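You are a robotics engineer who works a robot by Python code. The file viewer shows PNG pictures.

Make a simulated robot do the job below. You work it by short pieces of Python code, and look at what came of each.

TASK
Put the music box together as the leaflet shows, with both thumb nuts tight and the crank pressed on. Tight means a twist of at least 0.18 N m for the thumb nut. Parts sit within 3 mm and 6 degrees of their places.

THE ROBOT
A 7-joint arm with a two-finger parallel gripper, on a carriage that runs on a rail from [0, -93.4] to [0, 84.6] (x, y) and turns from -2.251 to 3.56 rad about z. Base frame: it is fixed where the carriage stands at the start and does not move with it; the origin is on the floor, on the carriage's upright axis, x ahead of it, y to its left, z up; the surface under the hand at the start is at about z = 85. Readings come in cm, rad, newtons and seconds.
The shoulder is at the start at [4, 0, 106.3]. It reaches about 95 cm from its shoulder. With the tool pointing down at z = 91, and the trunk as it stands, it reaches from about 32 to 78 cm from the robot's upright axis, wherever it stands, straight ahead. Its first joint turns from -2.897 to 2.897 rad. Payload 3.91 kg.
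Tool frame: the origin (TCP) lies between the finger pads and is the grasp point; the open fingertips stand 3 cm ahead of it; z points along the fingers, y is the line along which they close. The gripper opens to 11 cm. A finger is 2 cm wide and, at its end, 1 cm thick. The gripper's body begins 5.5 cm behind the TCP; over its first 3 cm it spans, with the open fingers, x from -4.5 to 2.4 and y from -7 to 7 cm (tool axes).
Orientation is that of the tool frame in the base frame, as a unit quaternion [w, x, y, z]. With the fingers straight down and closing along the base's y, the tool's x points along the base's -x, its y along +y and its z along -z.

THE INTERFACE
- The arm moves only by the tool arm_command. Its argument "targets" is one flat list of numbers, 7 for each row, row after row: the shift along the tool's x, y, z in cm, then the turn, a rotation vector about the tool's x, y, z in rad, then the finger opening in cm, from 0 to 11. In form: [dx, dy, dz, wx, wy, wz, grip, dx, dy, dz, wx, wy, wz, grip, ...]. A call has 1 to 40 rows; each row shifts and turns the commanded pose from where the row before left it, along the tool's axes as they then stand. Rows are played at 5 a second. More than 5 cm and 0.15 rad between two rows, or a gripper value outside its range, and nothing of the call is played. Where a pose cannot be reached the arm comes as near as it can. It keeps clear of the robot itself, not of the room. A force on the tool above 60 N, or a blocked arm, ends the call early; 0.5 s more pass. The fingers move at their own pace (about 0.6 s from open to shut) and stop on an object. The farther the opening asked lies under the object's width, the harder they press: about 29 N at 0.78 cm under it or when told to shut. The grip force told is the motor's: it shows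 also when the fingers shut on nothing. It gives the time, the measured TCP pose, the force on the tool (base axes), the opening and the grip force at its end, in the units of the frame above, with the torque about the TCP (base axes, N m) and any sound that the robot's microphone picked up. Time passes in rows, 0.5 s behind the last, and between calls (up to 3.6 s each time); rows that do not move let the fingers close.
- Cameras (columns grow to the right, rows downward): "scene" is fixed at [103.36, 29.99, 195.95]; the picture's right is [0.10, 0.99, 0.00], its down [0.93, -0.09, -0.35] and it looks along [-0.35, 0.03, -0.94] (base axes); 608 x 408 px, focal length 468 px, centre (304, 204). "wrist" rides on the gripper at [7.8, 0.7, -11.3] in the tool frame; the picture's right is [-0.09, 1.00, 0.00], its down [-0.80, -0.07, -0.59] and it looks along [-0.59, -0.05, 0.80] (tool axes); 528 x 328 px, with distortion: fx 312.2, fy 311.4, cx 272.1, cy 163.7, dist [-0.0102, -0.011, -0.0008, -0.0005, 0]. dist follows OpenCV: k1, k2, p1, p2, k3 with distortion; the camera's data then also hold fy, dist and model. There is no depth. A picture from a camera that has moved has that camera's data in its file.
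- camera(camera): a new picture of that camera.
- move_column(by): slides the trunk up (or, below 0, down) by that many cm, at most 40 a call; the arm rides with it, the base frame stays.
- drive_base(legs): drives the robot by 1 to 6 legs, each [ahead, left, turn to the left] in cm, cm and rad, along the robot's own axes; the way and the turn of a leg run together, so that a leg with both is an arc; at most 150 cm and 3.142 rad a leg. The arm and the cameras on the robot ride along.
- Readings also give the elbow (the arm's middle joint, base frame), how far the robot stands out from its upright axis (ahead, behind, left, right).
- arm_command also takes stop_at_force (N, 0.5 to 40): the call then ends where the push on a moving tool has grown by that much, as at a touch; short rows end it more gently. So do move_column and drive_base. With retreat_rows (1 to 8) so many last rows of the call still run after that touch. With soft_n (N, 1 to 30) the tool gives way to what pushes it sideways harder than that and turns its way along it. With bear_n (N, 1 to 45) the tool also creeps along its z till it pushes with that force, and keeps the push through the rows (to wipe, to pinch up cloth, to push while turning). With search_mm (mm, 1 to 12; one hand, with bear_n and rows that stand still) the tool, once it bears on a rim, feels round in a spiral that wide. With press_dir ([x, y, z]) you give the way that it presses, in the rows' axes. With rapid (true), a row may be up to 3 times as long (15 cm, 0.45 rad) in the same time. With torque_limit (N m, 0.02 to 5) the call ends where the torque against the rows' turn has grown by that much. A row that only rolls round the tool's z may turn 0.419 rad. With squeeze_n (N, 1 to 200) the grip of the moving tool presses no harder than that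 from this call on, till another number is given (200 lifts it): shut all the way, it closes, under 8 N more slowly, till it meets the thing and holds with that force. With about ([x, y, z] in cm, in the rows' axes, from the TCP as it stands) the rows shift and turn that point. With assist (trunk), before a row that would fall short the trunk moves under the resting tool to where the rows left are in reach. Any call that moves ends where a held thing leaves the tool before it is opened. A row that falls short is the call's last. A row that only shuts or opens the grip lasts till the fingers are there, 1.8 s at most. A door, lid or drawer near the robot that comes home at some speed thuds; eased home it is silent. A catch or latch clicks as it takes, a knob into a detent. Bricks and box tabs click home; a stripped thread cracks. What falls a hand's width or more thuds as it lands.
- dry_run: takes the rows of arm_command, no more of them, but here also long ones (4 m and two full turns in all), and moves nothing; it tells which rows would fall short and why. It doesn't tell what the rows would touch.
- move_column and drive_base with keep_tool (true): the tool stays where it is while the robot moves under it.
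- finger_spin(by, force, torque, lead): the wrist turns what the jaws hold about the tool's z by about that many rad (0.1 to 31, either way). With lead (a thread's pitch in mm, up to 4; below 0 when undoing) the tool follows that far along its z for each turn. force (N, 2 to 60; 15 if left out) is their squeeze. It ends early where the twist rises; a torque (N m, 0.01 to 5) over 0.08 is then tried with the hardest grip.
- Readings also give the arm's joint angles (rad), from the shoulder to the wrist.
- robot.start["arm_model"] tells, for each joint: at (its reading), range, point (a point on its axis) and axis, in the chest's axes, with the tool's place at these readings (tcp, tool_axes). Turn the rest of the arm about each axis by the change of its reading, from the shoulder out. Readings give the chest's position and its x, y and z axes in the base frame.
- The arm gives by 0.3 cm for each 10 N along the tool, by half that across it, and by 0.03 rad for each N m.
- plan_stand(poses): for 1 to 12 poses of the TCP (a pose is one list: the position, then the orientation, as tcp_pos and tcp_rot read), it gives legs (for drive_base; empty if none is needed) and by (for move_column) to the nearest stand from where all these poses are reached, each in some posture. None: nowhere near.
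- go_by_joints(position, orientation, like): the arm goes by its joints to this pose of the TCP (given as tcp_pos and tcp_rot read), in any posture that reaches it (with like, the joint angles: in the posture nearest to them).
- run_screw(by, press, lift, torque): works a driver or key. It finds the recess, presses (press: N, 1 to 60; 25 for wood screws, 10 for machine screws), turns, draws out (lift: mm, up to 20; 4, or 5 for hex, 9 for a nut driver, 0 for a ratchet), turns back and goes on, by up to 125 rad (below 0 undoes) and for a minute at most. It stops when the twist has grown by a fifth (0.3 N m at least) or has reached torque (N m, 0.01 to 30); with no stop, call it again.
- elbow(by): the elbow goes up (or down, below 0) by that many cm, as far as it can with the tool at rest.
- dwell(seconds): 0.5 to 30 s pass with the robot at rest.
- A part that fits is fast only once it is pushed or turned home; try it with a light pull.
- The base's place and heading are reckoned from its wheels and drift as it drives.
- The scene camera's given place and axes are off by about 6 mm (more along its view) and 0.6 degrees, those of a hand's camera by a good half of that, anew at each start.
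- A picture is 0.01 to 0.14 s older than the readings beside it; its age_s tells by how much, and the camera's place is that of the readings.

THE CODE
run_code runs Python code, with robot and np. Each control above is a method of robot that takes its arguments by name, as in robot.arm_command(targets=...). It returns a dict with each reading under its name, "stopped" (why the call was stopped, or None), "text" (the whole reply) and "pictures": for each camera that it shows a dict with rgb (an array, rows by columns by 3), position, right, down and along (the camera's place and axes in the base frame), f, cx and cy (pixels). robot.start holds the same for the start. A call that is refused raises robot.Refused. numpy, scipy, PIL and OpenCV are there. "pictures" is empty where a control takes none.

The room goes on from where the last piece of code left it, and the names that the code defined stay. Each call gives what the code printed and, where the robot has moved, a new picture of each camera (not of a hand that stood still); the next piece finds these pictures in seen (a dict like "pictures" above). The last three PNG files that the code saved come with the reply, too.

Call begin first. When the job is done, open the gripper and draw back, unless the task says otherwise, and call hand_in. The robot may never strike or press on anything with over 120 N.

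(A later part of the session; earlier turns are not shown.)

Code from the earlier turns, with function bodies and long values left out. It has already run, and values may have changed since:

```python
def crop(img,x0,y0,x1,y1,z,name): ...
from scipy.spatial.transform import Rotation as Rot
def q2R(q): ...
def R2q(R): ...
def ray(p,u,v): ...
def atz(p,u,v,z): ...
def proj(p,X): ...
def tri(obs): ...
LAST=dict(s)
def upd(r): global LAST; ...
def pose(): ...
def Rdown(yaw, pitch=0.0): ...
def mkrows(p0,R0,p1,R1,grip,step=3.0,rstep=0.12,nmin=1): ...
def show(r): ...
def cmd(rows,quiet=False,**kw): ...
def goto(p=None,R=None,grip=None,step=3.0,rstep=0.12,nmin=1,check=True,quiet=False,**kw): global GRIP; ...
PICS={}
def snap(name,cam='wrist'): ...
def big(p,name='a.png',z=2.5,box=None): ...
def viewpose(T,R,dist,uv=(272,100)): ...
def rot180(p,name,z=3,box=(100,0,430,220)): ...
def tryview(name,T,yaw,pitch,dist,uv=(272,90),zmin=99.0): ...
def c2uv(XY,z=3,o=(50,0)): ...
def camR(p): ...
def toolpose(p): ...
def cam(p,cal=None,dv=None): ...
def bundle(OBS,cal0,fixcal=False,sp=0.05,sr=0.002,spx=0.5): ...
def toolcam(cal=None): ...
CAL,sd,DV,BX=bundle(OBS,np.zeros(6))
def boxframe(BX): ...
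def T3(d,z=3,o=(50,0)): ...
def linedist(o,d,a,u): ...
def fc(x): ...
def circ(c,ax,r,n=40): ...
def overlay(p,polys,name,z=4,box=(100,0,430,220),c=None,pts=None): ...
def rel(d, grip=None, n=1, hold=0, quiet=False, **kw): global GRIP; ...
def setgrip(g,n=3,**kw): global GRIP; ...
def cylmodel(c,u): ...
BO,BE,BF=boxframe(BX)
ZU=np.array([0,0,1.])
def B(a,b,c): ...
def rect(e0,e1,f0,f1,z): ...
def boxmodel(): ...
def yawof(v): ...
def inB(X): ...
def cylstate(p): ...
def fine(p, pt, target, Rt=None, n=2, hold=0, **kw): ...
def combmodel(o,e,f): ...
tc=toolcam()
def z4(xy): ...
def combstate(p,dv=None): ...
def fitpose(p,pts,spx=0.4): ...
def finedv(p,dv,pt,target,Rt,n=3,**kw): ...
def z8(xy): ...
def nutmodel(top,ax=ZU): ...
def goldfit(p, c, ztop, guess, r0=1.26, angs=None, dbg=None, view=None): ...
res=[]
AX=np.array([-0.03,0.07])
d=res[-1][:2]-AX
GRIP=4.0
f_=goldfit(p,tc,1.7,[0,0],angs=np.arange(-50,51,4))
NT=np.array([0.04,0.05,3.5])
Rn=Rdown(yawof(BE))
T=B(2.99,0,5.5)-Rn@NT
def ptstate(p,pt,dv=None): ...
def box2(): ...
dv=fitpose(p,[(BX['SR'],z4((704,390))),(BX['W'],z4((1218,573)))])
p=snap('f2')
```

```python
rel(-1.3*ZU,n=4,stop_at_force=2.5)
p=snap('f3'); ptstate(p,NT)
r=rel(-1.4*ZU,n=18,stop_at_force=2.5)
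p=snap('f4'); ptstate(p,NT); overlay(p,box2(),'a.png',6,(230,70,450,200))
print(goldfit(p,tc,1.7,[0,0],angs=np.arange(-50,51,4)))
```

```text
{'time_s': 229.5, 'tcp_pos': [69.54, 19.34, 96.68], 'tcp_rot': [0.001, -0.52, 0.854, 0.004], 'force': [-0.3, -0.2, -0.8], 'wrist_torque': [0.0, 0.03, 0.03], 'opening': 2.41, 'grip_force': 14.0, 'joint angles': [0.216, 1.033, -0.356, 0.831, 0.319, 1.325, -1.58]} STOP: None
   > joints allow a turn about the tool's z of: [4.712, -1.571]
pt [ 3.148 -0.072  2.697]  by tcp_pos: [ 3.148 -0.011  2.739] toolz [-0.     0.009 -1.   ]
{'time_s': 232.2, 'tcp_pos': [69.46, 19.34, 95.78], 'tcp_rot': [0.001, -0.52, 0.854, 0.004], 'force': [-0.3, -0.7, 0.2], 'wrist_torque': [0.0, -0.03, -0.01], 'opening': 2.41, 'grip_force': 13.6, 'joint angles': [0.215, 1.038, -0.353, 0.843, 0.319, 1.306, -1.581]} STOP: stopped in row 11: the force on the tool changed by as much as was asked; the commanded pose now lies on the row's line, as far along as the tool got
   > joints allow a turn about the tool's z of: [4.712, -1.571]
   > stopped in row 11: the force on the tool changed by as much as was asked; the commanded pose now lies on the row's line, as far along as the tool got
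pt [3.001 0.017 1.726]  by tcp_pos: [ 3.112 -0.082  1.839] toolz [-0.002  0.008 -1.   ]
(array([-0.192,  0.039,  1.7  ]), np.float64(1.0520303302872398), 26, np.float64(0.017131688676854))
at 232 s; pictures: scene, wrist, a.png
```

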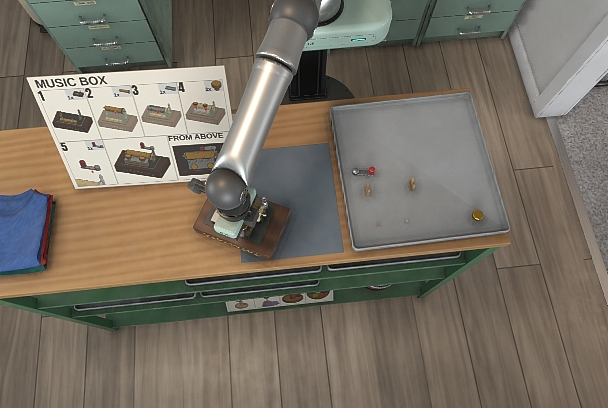

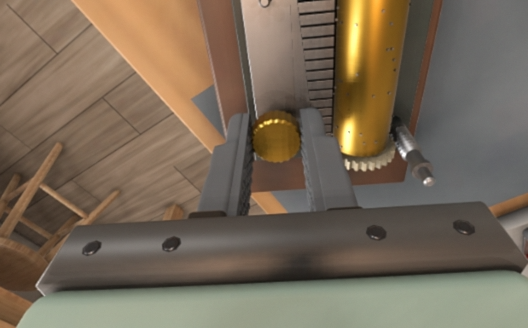

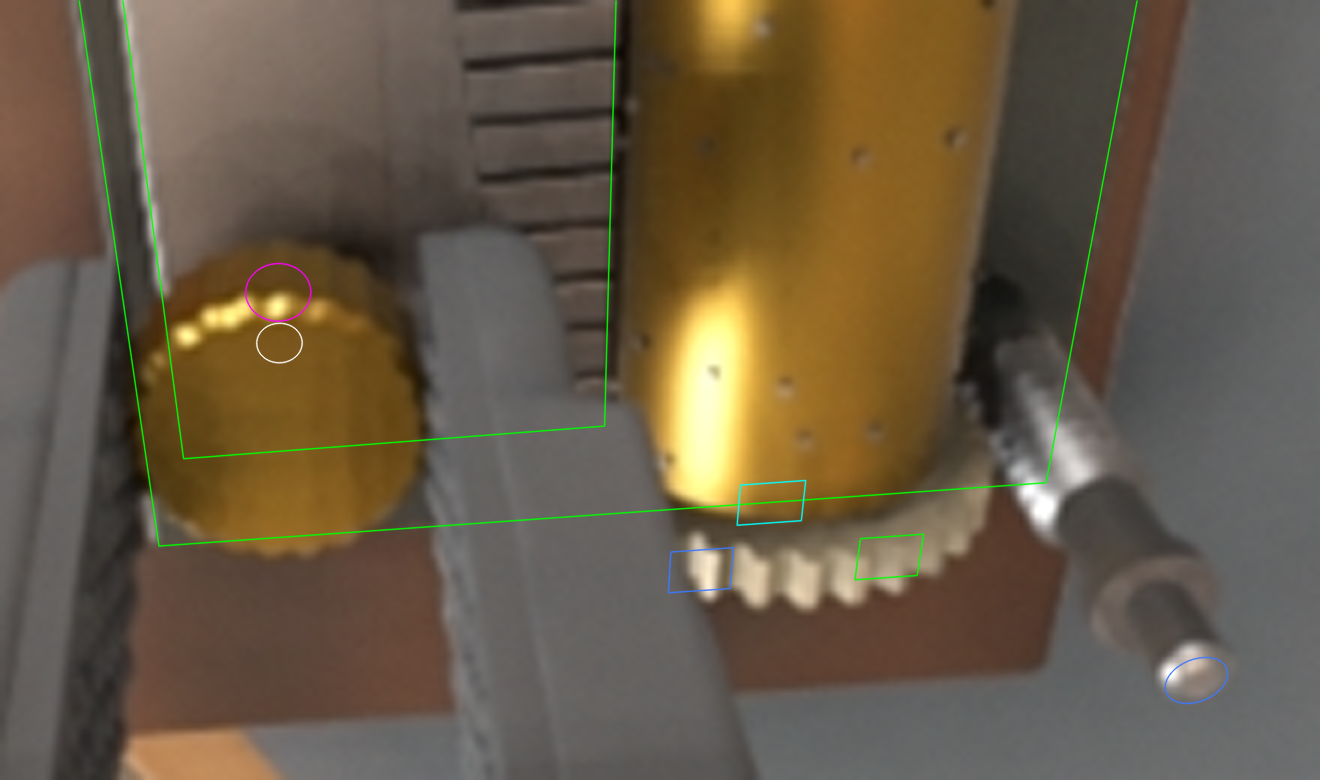

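```python
r=rel(-0.07*ZU,n=1,hold=3)
for k in range(3):
    r=cmd([[0,0,0.0025,0,0,0.2,GRIP]]*7+[[0,0,0,0,0,0,GRIP]]*3,torque_limit=0.1)
    p=snap('g%d'%k); ptstate(p,NT)
    if r['stopped']: break
```

```text
{'time_s': 233.1, 'tcp_pos': [69.46, 19.34, 95.78], 'tcp_rot': [0.001, -0.52, 0.854, 0.004], 'force': [-0.8, -0.4, -0.1], 'wrist_torque': [-0.03, 0.03, 0.01], 'opening': 2.41, 'grip_force': 14.1, 'joint angles': [0.215, 1.038, -0.353, 0.843, 0.319, 1.306, -1.581]} STOP: None
   > mean force: [-0.03, -0.28, 0.03]
   > joints allow a turn about the tool's z of: [4.712, -1.571]
{'time_s': 235.2, 'tcp_pos': [69.53, 19.18, 95.68], 'tcp_rot': [-0.003, 0.156, 0.988, 0.003], 'force': [0.5, -3.3, 0.6], 'wrist_torque': [0.05, -0.07, 0.04], 'opening': 2.4, 'grip_force': 14.0, 'joint angles': [0.143, 1.073, -0.552, 0.838, 0.496, 1.339, -0.243]} STOP: None
   > mean force: [0.08, -2.98, 0.09]
   > joints allow a turn about the tool's z of: [3.316, -2.967]
pt [3.089 0.132 1.796]  by tcp_pos: [3.077 0.05  1.739] toolz [-0.004  0.004 -1.   ]
{'time_s': 237.3, 'tcp_pos': [69.46, 19.27, 95.67], 'tcp_rot': [-0.002, 0.756, 0.655, 0.001], 'force': [-0.5, -2.1, 0.0], 'wrist_torque': [-0.01, -0.02, 0.02], 'opening': 2.4, 'grip_force': 13.6, 'joint angles': [0.072, 1.117, -0.764, 0.846, 0.689, 1.377, 1.084]} STOP: None
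   > mean force: [-0.13, -2.56, -0.39]
   > joints allow a turn about the tool's z of: [1.92, -4.363]
pt [3.018 0.    1.727]  by tcp_pos: [3.135 0.044 1.729] toolz [-0.001  0.003 -1.   ]
{'time_s': 239.4, 'tcp_pos': [69.44, 19.32, 95.65], 'tcp_rot': [-0.001, 1.0, 0.015, -0.002], 'force': [-3.9, -2.6, -0.9], 'wrist_torque': [-0.03, 0.01, 0.05], 'opening': 2.4, 'grip_force': 13.7, 'joint angles': [0.012, 1.185, -0.983, 0.843, 0.888, 1.443, 2.423]} STOP: None
   > mean force: [-3.12, -2.61, -0.34]
   > joints allow a turn about the tool's z of: [0.524, -5.76]
pt [ 3.034 -0.166  1.827]  by tcp_pos: [3.079 0.023 1.708] toolz [-0.006  0.002 -1.   ]
at 239 s; pictures: scene, wrist
```

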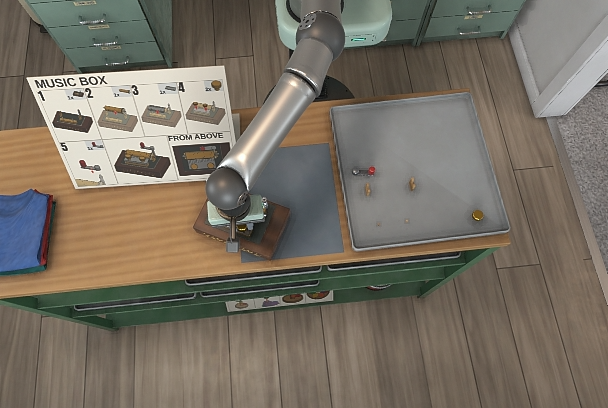

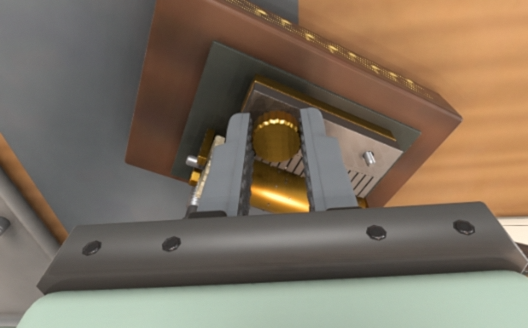

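```python
r=rel([-0.05,-0.04,0],n=1,hold=4)
r=rel([0,0,0.1],n=2,hold=4)
r=rel([0,0,0.08],n=2,hold=4)
p=snap('g4'); ptstate(p,NT)
```

```text
{'time_s': 240.5, 'tcp_pos': [69.44, 19.32, 95.65], 'tcp_rot': [-0.002, 1.0, 0.015, -0.002], 'force': [-3.8, -0.9, -0.3], 'wrist_torque': [-0.07, 0.01, -0.04], 'opening': 2.4, 'grip_force': 13.7, 'joint angles': [0.012, 1.185, -0.983, 0.841, 0.888, 1.445, 2.423]} STOP: None
   > mean force: [-3.33, -1.2, -0.09]
   > joints allow a turn about the tool's z of: [0.524, -5.76]
{'time_s': 241.8, 'tcp_pos': [69.44, 19.32, 95.65], 'tcp_rot': [-0.001, 1.0, 0.014, -0.003], 'force': [-3.2, -0.3, -2.4], 'wrist_torque': [-0.1, 0.04, -0.01], 'opening': 2.4, 'grip_force': 14.3, 'joint angles': [0.012, 1.185, -0.983, 0.841, 0.887, 1.445, 2.424]} STOP: None
   > mean force: [-3.74, -0.66, -1.9]
   > joints allow a turn about the tool's z of: [0.524, -5.76]
{'time_s': 243.1, 'tcp_pos': [69.44, 19.32, 95.65], 'tcp_rot': [-0.001, 1.0, 0.014, -0.003], 'force': [-3.8, -0.8, -4.4], 'wrist_torque': [-0.08, 0.05, 0.01], 'opening': 2.4, 'grip_force': 13.8, 'joint angles': [0.012, 1.185, -0.983, 0.841, 0.887, 1.445, 2.424]} STOP: None
   > mean force: [-3.74, -0.53, -3.82]
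   > joints allow a turn about the tool's z of: [0.524, -5.76]
pt [ 3.026 -0.165  1.829]  by tcp_pos: [3.076 0.017 1.708] toolz [-0.008  0.001 -1.   ]
at 243 s; pictures: scene, wrist
```

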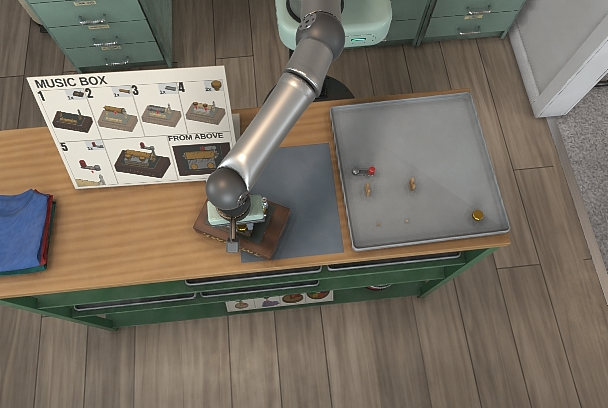

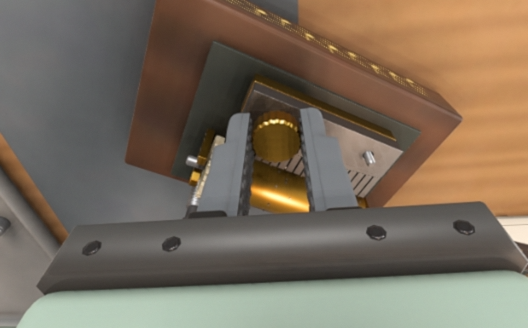

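```python
r=rel([0,0,-0.18],n=2,hold=2,quiet=True)
setgrip(3.6,n=4)
p=snap('g5'); ptstate(p,NT); print(goldfit(p,tc,1.7,[0,0],angs=np.arange(-70,71,4)))
cmd([[0,0,0,0,0,-0.3,GRIP]]*10)
p=snap('g6'); ptstate(p,NT); f_=goldfit(p,tc,1.7,[0,0],angs=np.arange(-70,71,4)); print(f_)
overlay(p,nutmodel(f_[0],[0,0,-1])+[circ([AX[0],AX[1],1.7],ZU,1.24)],'a.png',8,(200,70,350,180),c=tc)
```

```text
{'time_s': 245.4, 'tcp_pos': [69.42, 19.32, 95.65], 'tcp_rot': [0.0, 1.0, 0.017, 0.001], 'force': [0.1, -0.5, 0.3], 'wrist_torque': [0.0, 0.01, 0.01], 'opening': 3.62, 'grip_force': 0.0, 'joint angles': [0.007, 1.178, -0.979, 0.859, 0.888, 1.431, 2.412]} STOP: None
   > mean force: [-0.82, -0.29, -0.23]
   > joints allow a turn about the tool's z of: [0.524, -5.76]
pt [ 3.01  -0.083  1.911]  by tcp_pos: [3.074 0.027 1.709] toolz [-0.001  0.001 -1.   ]
(array([0.042, 0.047, 1.7  ]), np.float64(1.2500343100035032), 27, np.float64(0.030947716963575133))
{'time_s': 247.9, 'tcp_pos': [69.46, 19.32, 95.65], 'tcp_rot': [-0.001, 0.053, 0.999, 0.001], 'force': [0.2, 0.5, 0.3], 'wrist_torque': [-0.01, 0.0, 0.02], 'opening': 3.62, 'grip_force': 0.1, 'joint angles': [0.148, 1.065, -0.532, 0.843, 0.478, 1.332, -0.445]} STOP: None
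   > joints allow a turn about the tool's z of: [3.665, -2.793]
pt [ 3.004 -0.023  1.812]  by tcp_pos: [ 3.149 -0.067  1.709] toolz [-0.002  0.004 -1.   ]
(array([-0.121,  0.057,  1.7  ]), np.float64(1.2230739094540835), 36, np.float64(0.022444477531957923))
at 248 s; pictures: scene, wrist, a.png
```

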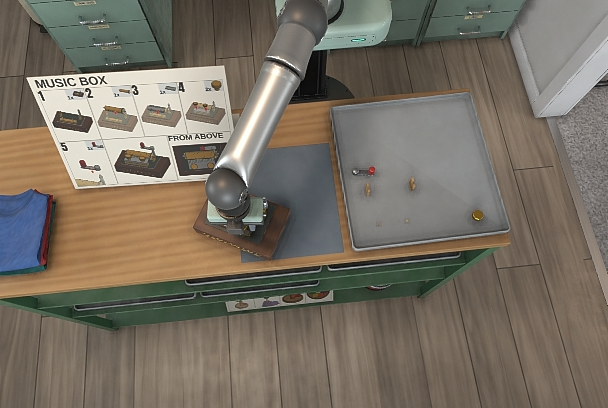

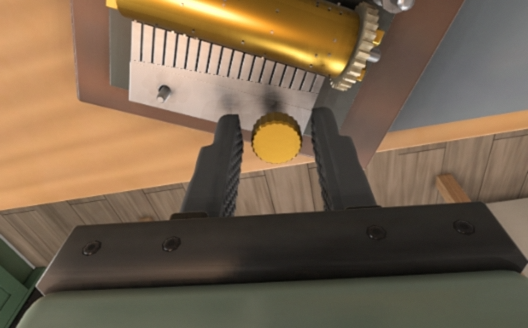

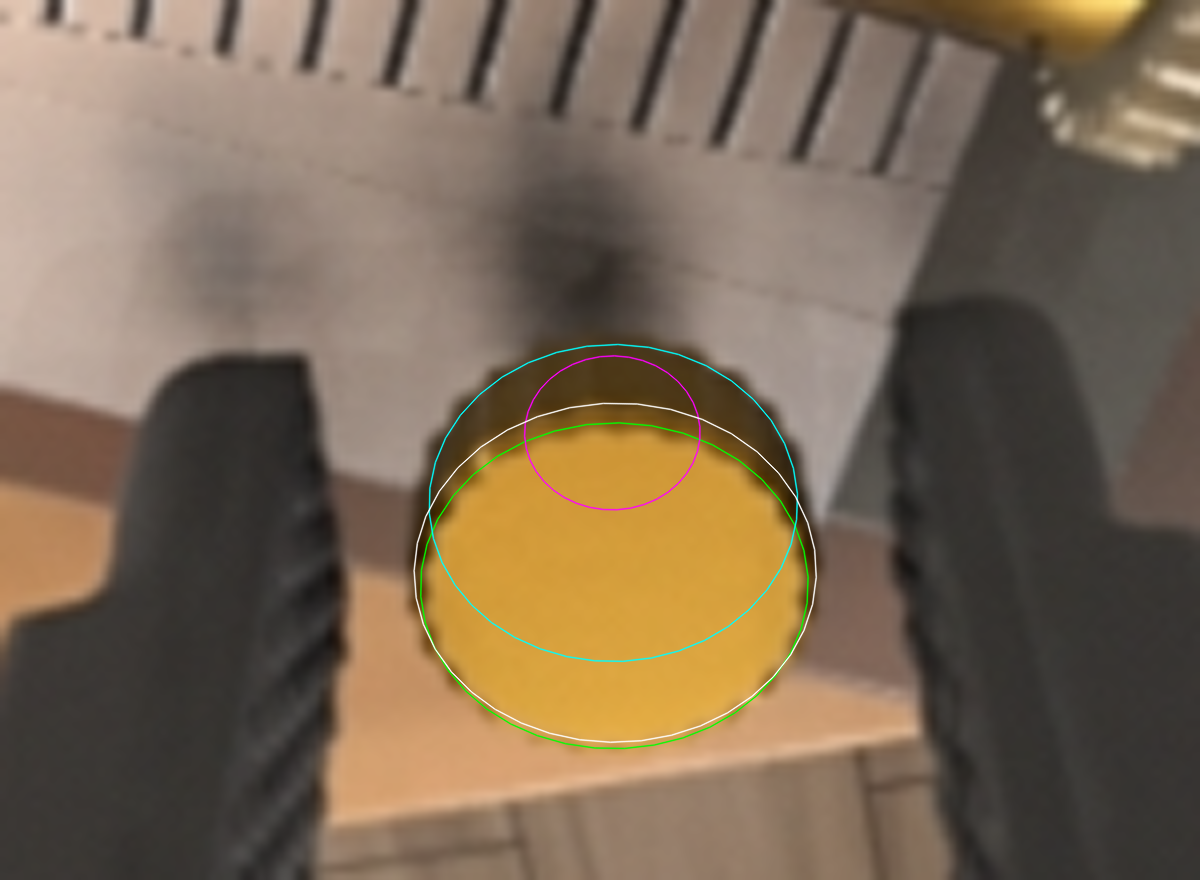

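```python
cmd([[-0.08,0,0,0,0,0,GRIP]]+[[0,0,0,0,0,0,GRIP]],quiet=True)
r=upd(robot.finger_spin(by=12.5,force=12,torque=0.08,lead=0.8)); show(r)
GRIP=r['opening']
p=snap('g7'); ptstate(p,NT); f_=goldfit(p,tc,1.7,[0,0],angs=np.arange(-70,71,4)); print(f_)
overlay(p,nutmodel(f_[0],[0,0,-1])+[circ([AX[0],AX[1],1.7],ZU,1.24)],'a.png',8,(200,70,350,180),c=tc)
```

```text
{'time_s': 285.3, 'tcp_pos': [69.42, 19.32, 95.59], 'tcp_rot': [-0.009, 1.0, -0.026, -0.005], 'force': [0.0, -0.3, -0.1], 'wrist_torque': [0.01, 0.0, -0.01], 'opening': 3.78, 'grip_force': 0.2, 'joint angles': [0.138, 1.093, -0.592, 0.817, 0.543, 1.365, 2.623]} STOP: None
   > mean force: [0.17, -0.1, 0.02]
   > fingers rolled: 12.497
   > strokes: 5
pt [2.98  0.129 1.655]  by tcp_pos: [ 3.107 -0.04   1.648] toolz [-0.01   0.017 -1.   ]
(array([-0.075,  0.043,  1.7  ]), np.float64(1.2728284457441015), 27, np.float64(0.024582277788547807))
at 285 s; pictures: scene, wrist, a.png
```

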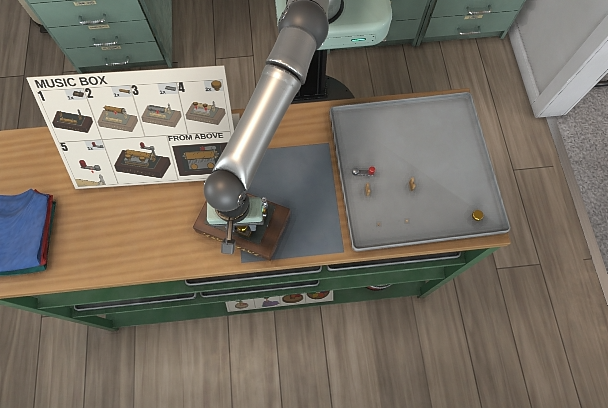

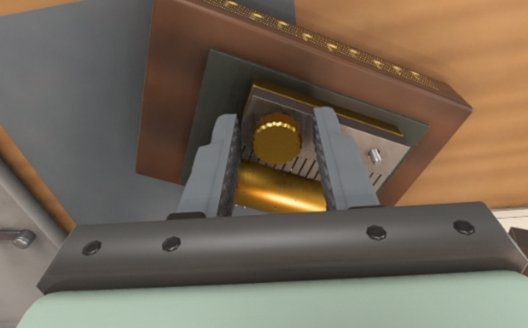

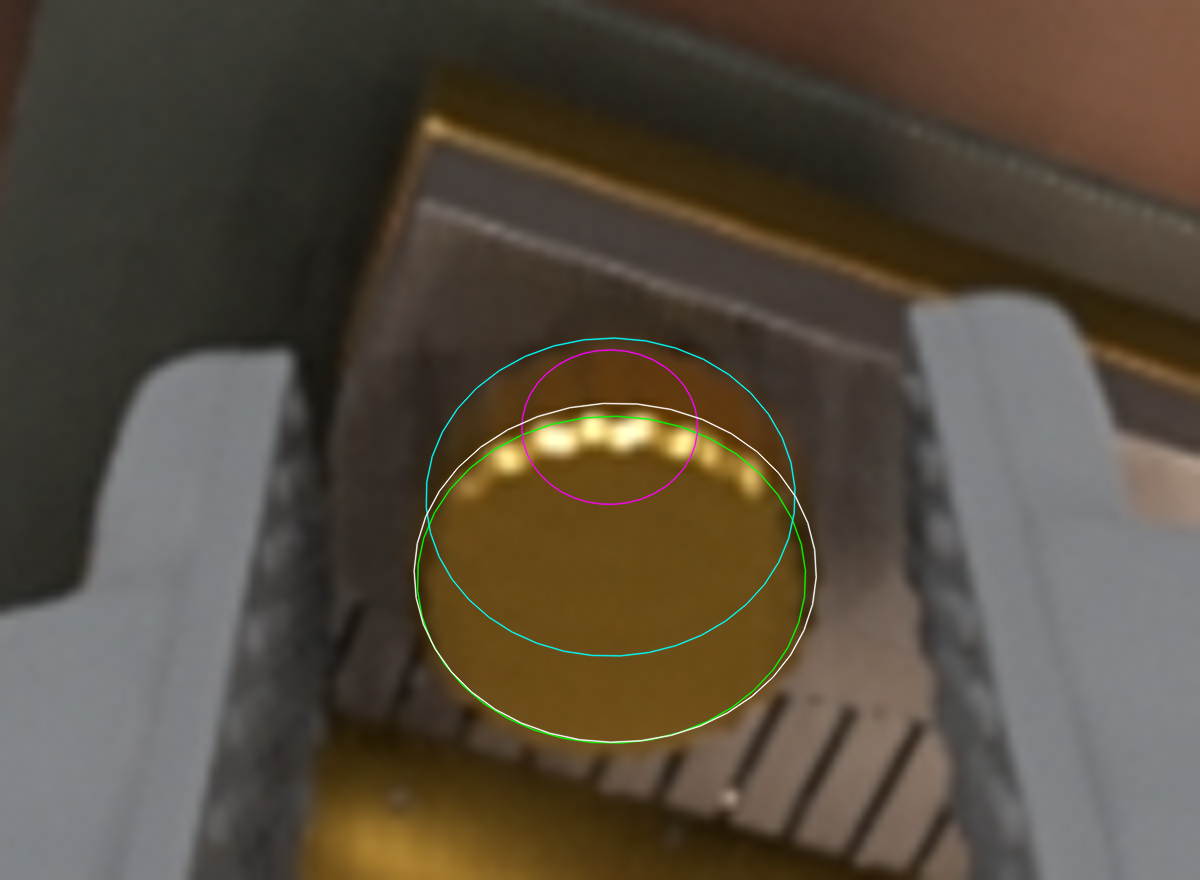

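```python
def upright(dxy_tool=(0,0),dz=0):
    p=snap('tmp'); t,R=toolpose(p); R2=pose()[1]
    Rm=Rot.from_matrix([R,R2]).mean().as_matrix(); Rt=Rdown(yawof(-Rm[:,0]))
    pt=np.array([0,0,2.2]); tgt=t+Rm@(pt+[dxy_tool[0],dxy_tool[1],0])+[0,0,dz]
    return cmd(mkrows(t,Rm,tgt-Rt@pt,Rt,GRIP,nmin=2)+[[0,0,0,0,0,0,GRIP]],quiet=True)
def nutlook(name,n='a.png'):
    p=snap(name); ptstate(p,NT); f_=goldfit(p,tc,1.7,[0,0],angs=np.arange(-70,71,4)); print(f_)
    overlay(p,nutmodel(f_[0],[0,0,-1])+[circ([AX[0],AX[1],1.7],ZU,1.24)],n,8,(200,70,350,180),c=tc); return f_[0]
cmd([[0,0,0,0,0,-0.3,GRIP]]*10,quiet=True)
upright(); c=nutlook('g8','a.png'); show(LAST)
```

```text
pt [3.007 0.134 1.635]  by tcp_pos: [ 3.144 -0.141  1.689] toolz [ 0.001  0.003 -1.   ]
(array([0.017, 0.035, 1.7  ]), np.float64(1.225923830866658), 36, np.float64(0.019903595985698012))
{'time_s': 288.7, 'tcp_pos': [69.38, 19.34, 95.63], 'tcp_rot': [0.0, 0.095, 0.995, 0.002], 'force': [0.7, 0.2, 0.3], 'wrist_torque': [0.03, 0.03, 0.01], 'opening': 3.78, 'grip_force': 0.1, 'joint angles': [0.325, 1.018, -0.075, 0.848, 0.07, 1.278, -0.195]} STOP: None
   > joints allow a turn about the tool's z of: [3.491, -2.967]
at 289 s; pictures: scene, wrist, a.png
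```

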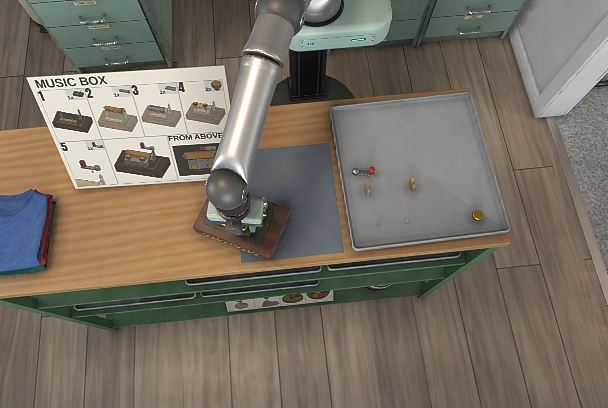

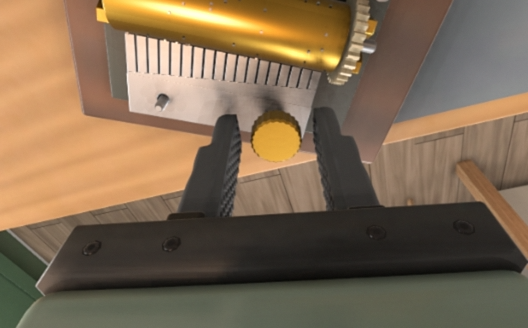

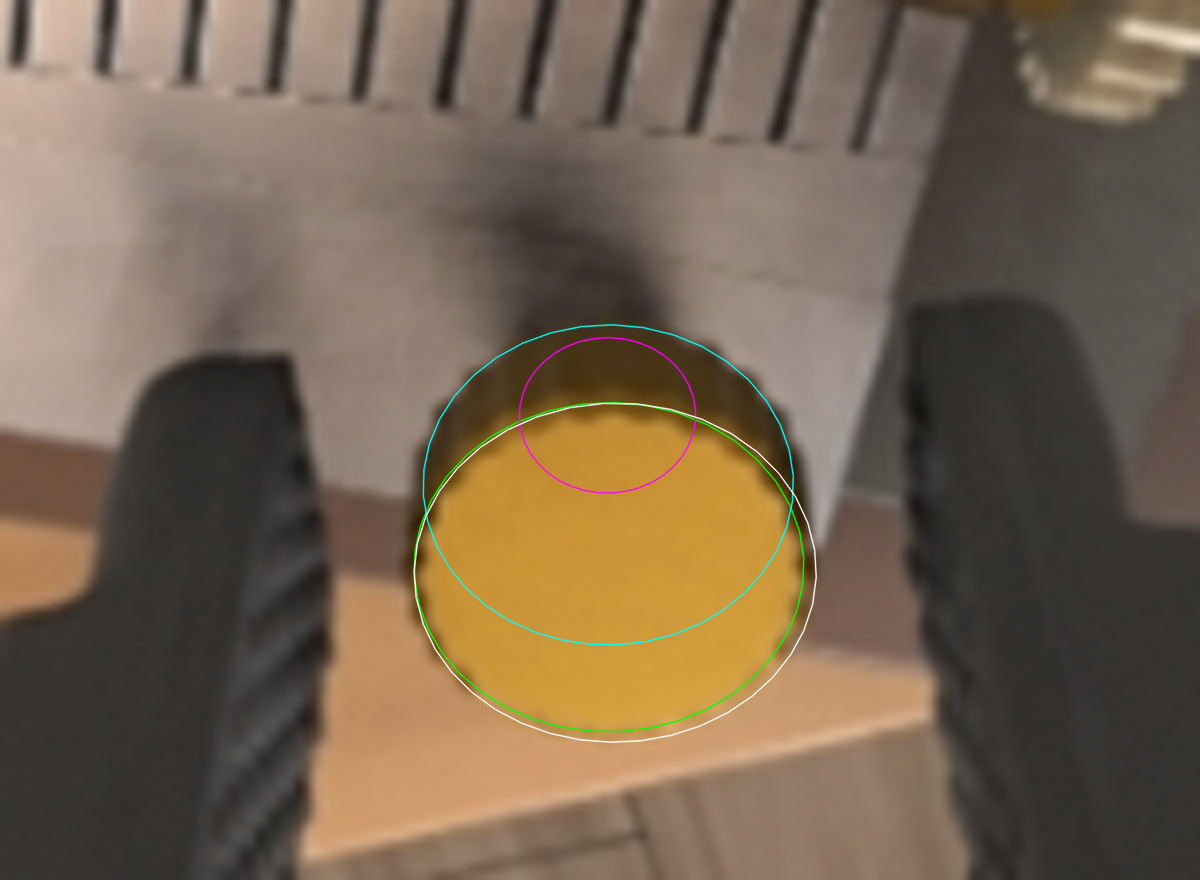

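```python
r=upd(robot.finger_spin(by=25,force=12,torque=0.08,lead=0.8)); show(r)
GRIP=r['opening']
c=nutlook('g9')
```

```text
{'time_s': 322.7, 'tcp_pos': [69.28, 19.3, 95.48], 'tcp_rot': [-0.001, 0.609, 0.793, 0.0], 'force': [0.5, 0.5, 0.1], 'wrist_torque': [-0.01, 0.01, 0.0], 'opening': 3.79, 'grip_force': 0.0, 'joint angles': [0.262, 1.026, -0.227, 0.848, 0.202, 1.286, 0.871]} STOP: the twist at the wrist rose to the torque asked for
   > mean force: [-0.17, -0.07, -0.21]
   > fingers rolled: 8.151
   > strokes: 5
   > stopped: the twist at the wrist rose to the torque asked for
pt [ 3.036 -0.026  1.535]  by tcp_pos: [ 3.078 -0.15   1.539] toolz [-0.002  0.002 -1.   ]
(array([-0.055,  0.042,  1.7  ]), np.float64(1.188249195813987), 36, np.float64(0.021930933052599758))
at 323 s; pictures: scene, wrist, a.png
```

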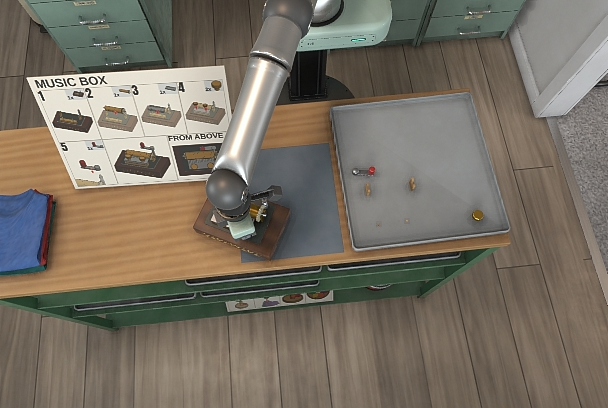

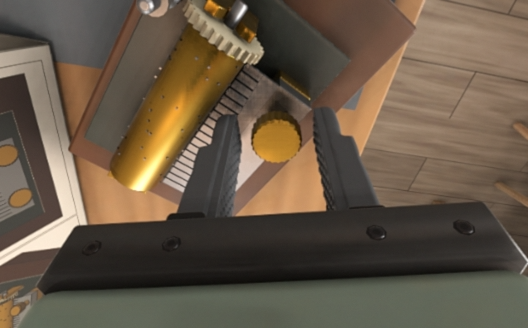

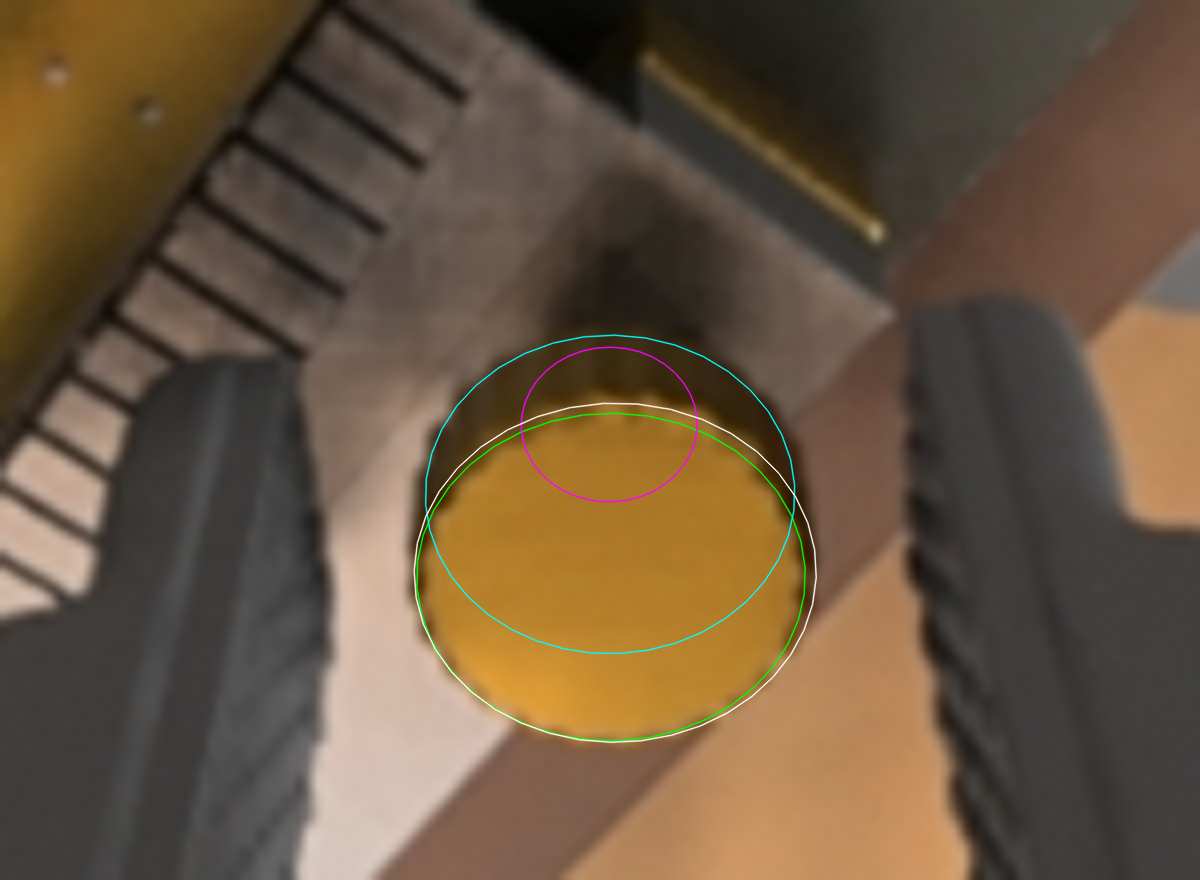

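```python
rel([0,0,6],n=4,quiet=True)
setgrip(11,n=2,quiet=True)
p=tryview('h1',B(2,0,1.8),-27,-30,21,(272,110),zmin=98.0)
if p is None:
    p=tryview('h1',B(2,0,1.8),-27,-25,23,(272,90),zmin=98.0)
big(p,'a.png',8,(200,50,370,170))
overlay(p,box2()+nutmodel(B(2.99,0,3.3)),'b.png',8,(200,50,370,170))
```

```text
h1 [64.436 20.729 97.91 ]
too low
h1 [ 64.292  20.762 100.659]
at 328 s; pictures: scene, wrist, a.png, b.png
```

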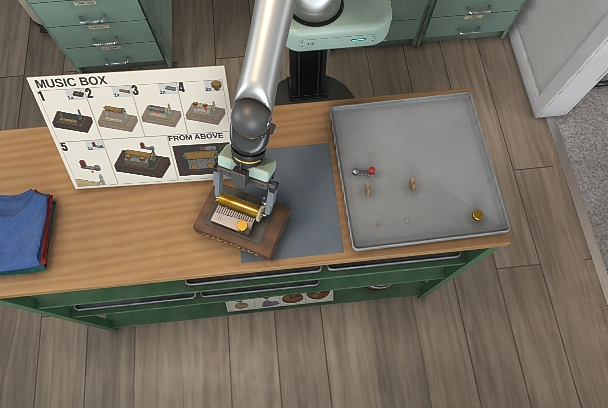

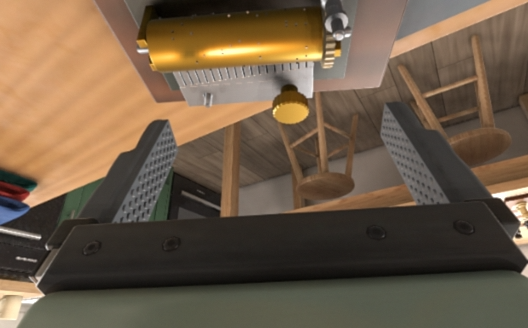

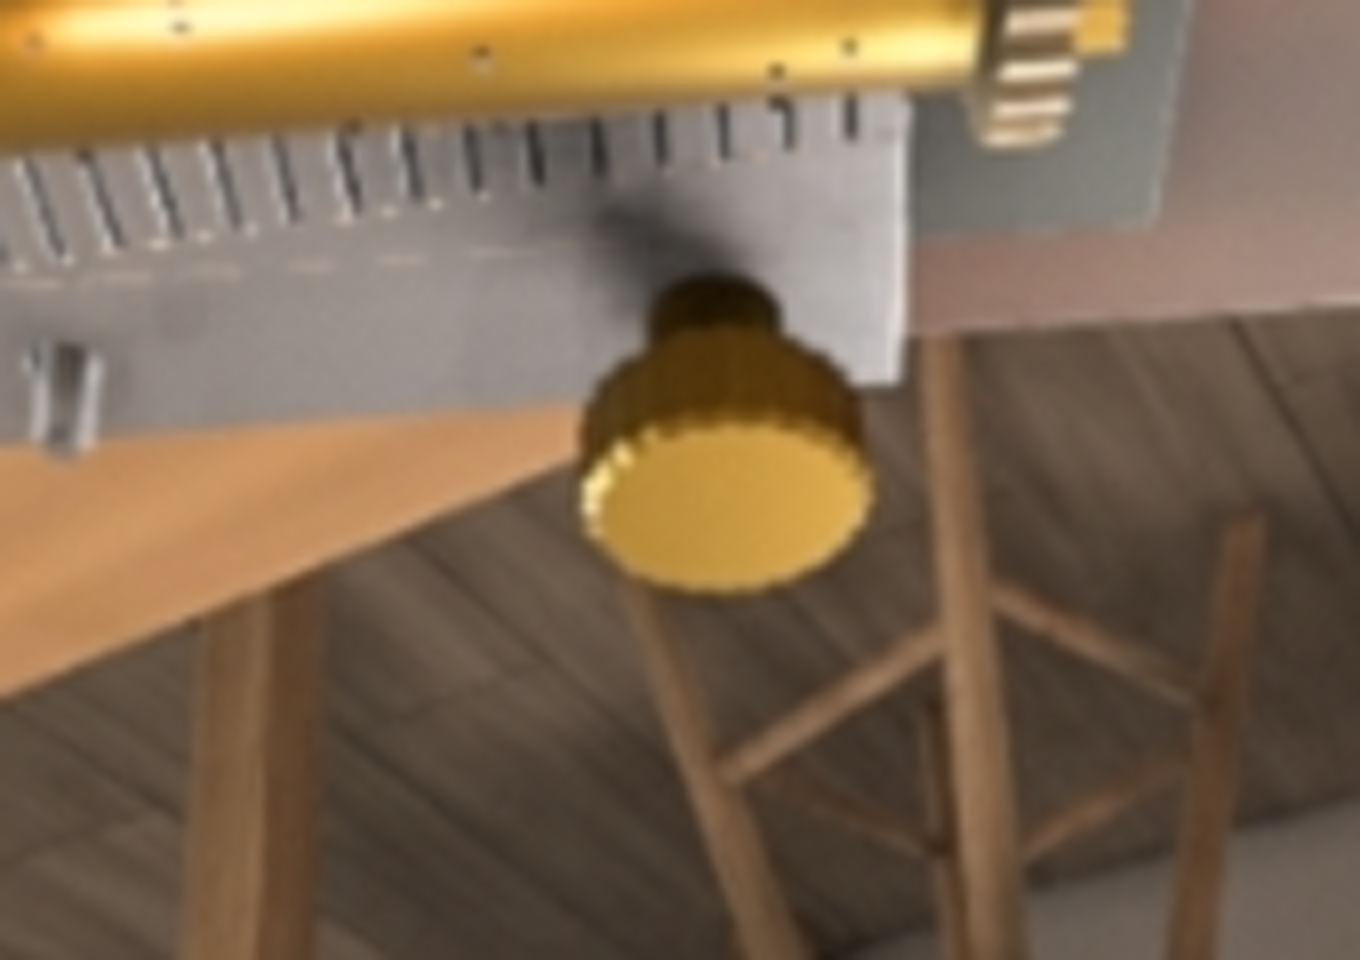

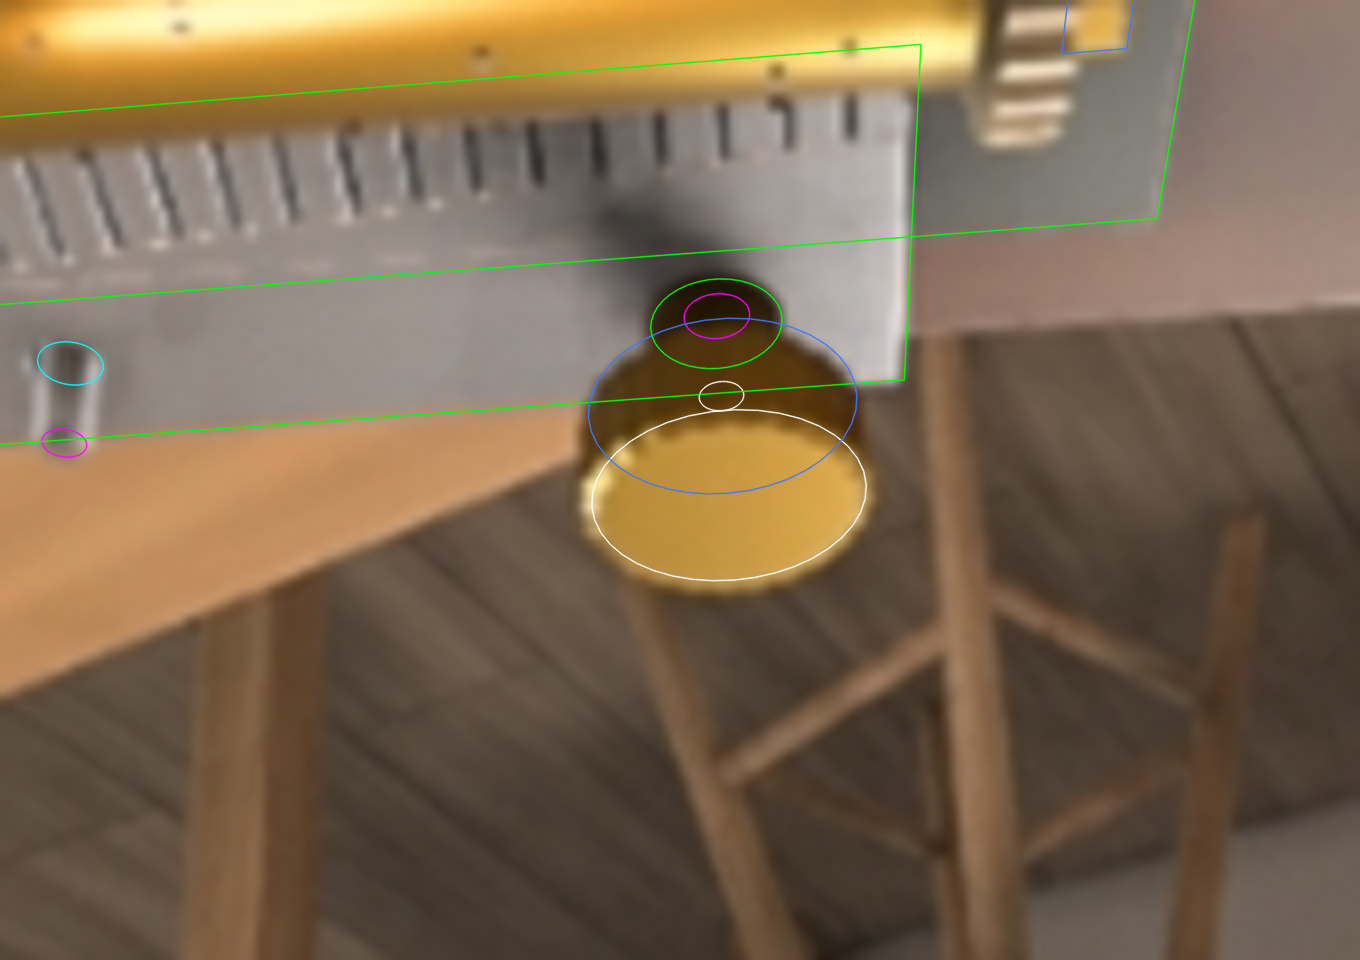

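```python
def nutmodel(top,ax=ZU):
    ax=np.array(ax,float); return [circ(top,ax,1.24),circ(top-1.0*ax,ax,1.24),circ(top-2.2*ax,ax,.6)]
NT=np.array([0.04,0.05,3.72])
Rn=Rdown(0)
goto(B(2.99,0,1.2)-Rn@NT+[0,0,5],Rn,grip=4.0,quiet=True)
p=snap('tmp'); fine(p,NT,B(2.99,0,1.2),Rn,n=5,stop_at_force=3)
c=nutlook('h2')
```

```text
{'time_s': 331.5, 'tcp_pos': [69.76, 19.09, 95.43], 'tcp_rot': [0.002, 0.002, 1.0, 0.0], 'force': [-0.1, -0.8, 0.6], 'wrist_torque': [0.05, 0.0, 0.0], 'opening': 3.98, 'grip_force': 0.0, 'joint angles': [0.375, 1.023, 0.052, 0.843, -0.045, 1.274, -0.333]} STOP: None
   > joints allow a turn about the tool's z of: [3.665, -2.967]
pt [2.935 0.174 1.204]  by tcp_pos: [3.08  0.324 1.269] toolz [ 0.002 -0.    -1.   ]
(array([0.097, 0.137, 1.7  ]), np.float64(1.2711930306923045), 36, np.float64(0.020932720576062557))
at 332 s; pictures: scene, wrist, a.png
```

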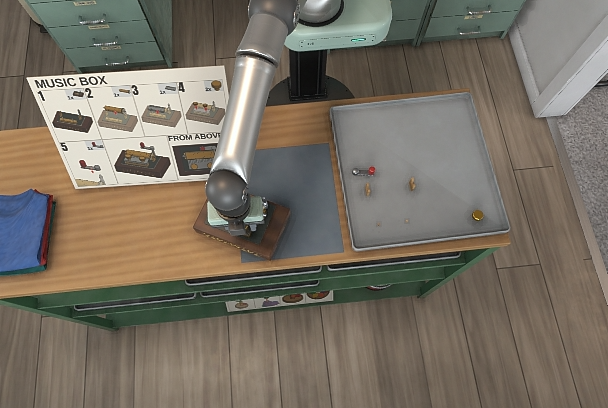

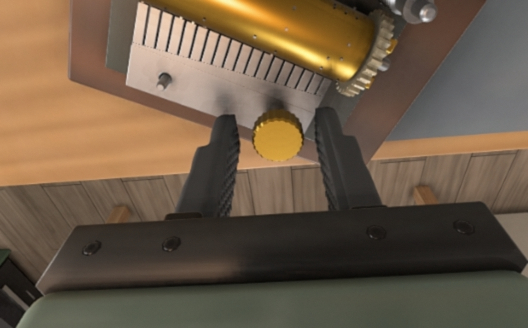

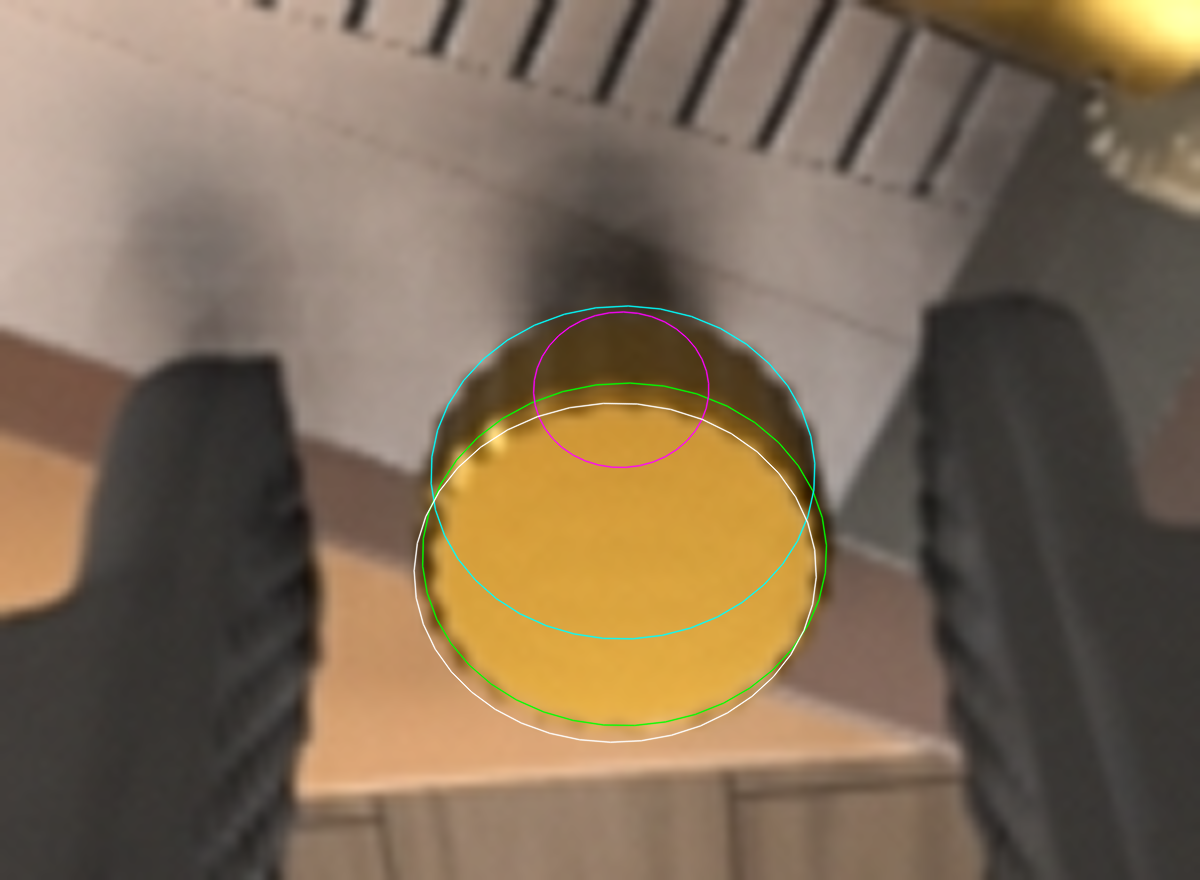

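```python
cmd([[c[0]-AX[0]-0.01,c[1]-0.05,0,0,0,0,GRIP]]+[[0,0,0,0,0,0,GRIP]],quiet=True)
def tq(n=4):
    T=[];F=[]
    for i in range(n):
        r=upd(robot.dwell(seconds=0.5)); T.append(r['wrist_torque']); F.append(r['force'])
    return np.mean(T,0),np.mean(F,0)
T0,_=tq(6); print('zero',T0)
setgrip(0,n=6,squeeze_n=40)
print(tq())
snap('h3')
def tighten(target,step=0.04,nmax=12):
    for i in range(nmax):
        r=cmd([[0,0,0,0,0,step/2,GRIP]]*2,quiet=True)
        T,F=tq(3); print(i,'yaw %.2f'%yawof(-pose()[1][:,0]),'T',T,'F',F,[l for l in r['text'].split('\n') if 'sound' in l or 'hear' in l])
        if T[2]-T0[2]>=target: break
tighten(0.16,0.04,8)
p=snap('h4')
big(PICS['h3'],'a.png',3,(50,0,490,220)); big(p,'b.png',3,(50,0,490,220))
```

```text
zero [-0.002 -0.012  0.012]
{'time_s': 336.6, 'tcp_pos': [69.54, 19.25, 95.33], 'tcp_rot': [0.002, 0.002, 1.0, 0.0], 'force': [0.5, -0.5, -0.1], 'wrist_torque': [-0.01, -0.03, 0.01], 'opening': 2.37, 'grip_force': 28.5, 'joint angles': [0.375, 1.018, 0.052, 0.853, -0.045, 1.269, -0.333]} STOP: None
   > mean force: [0.24, -0.48, 0.09]
   > joints allow a turn about the tool's z of: [3.665, -2.967]
(array([-0.007, -0.007, -0.028]), array([-0.1  , -0.125, -0.1  ]))
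0 yaw -2.18 T [0.007 0.01  0.047] F [0.167 0.5   0.067] []
1 yaw -4.70 T [ 0.01  -0.003  0.043] F [-0.1   -0.033 -0.633] []
2 yaw -6.88 T [0.017 0.003 0.033] F [ 0.4   -0.233  0.2  ] []
3 yaw -9.40 T [-0.01  0.01  0.07] F [ 0.267 -2.6   -0.033] []
4 yaw -11.82 T [-0.013  0.     0.047] F [ 0.567 -2.4    0.033] []
5 yaw -13.78 T [-0.02   0.013  0.057] F [-0.067 -0.267 -0.367] []
6 yaw -16.10 T [-0.003 -0.017  0.047] F [ 0.267 -2.967 -0.033] []
7 yaw -18.53 T [-0.01  -0.02   0.063] F [ 0.    -2.8   -0.267] []
at 356 s; pictures: scene, wrist, a.png, b.png
```

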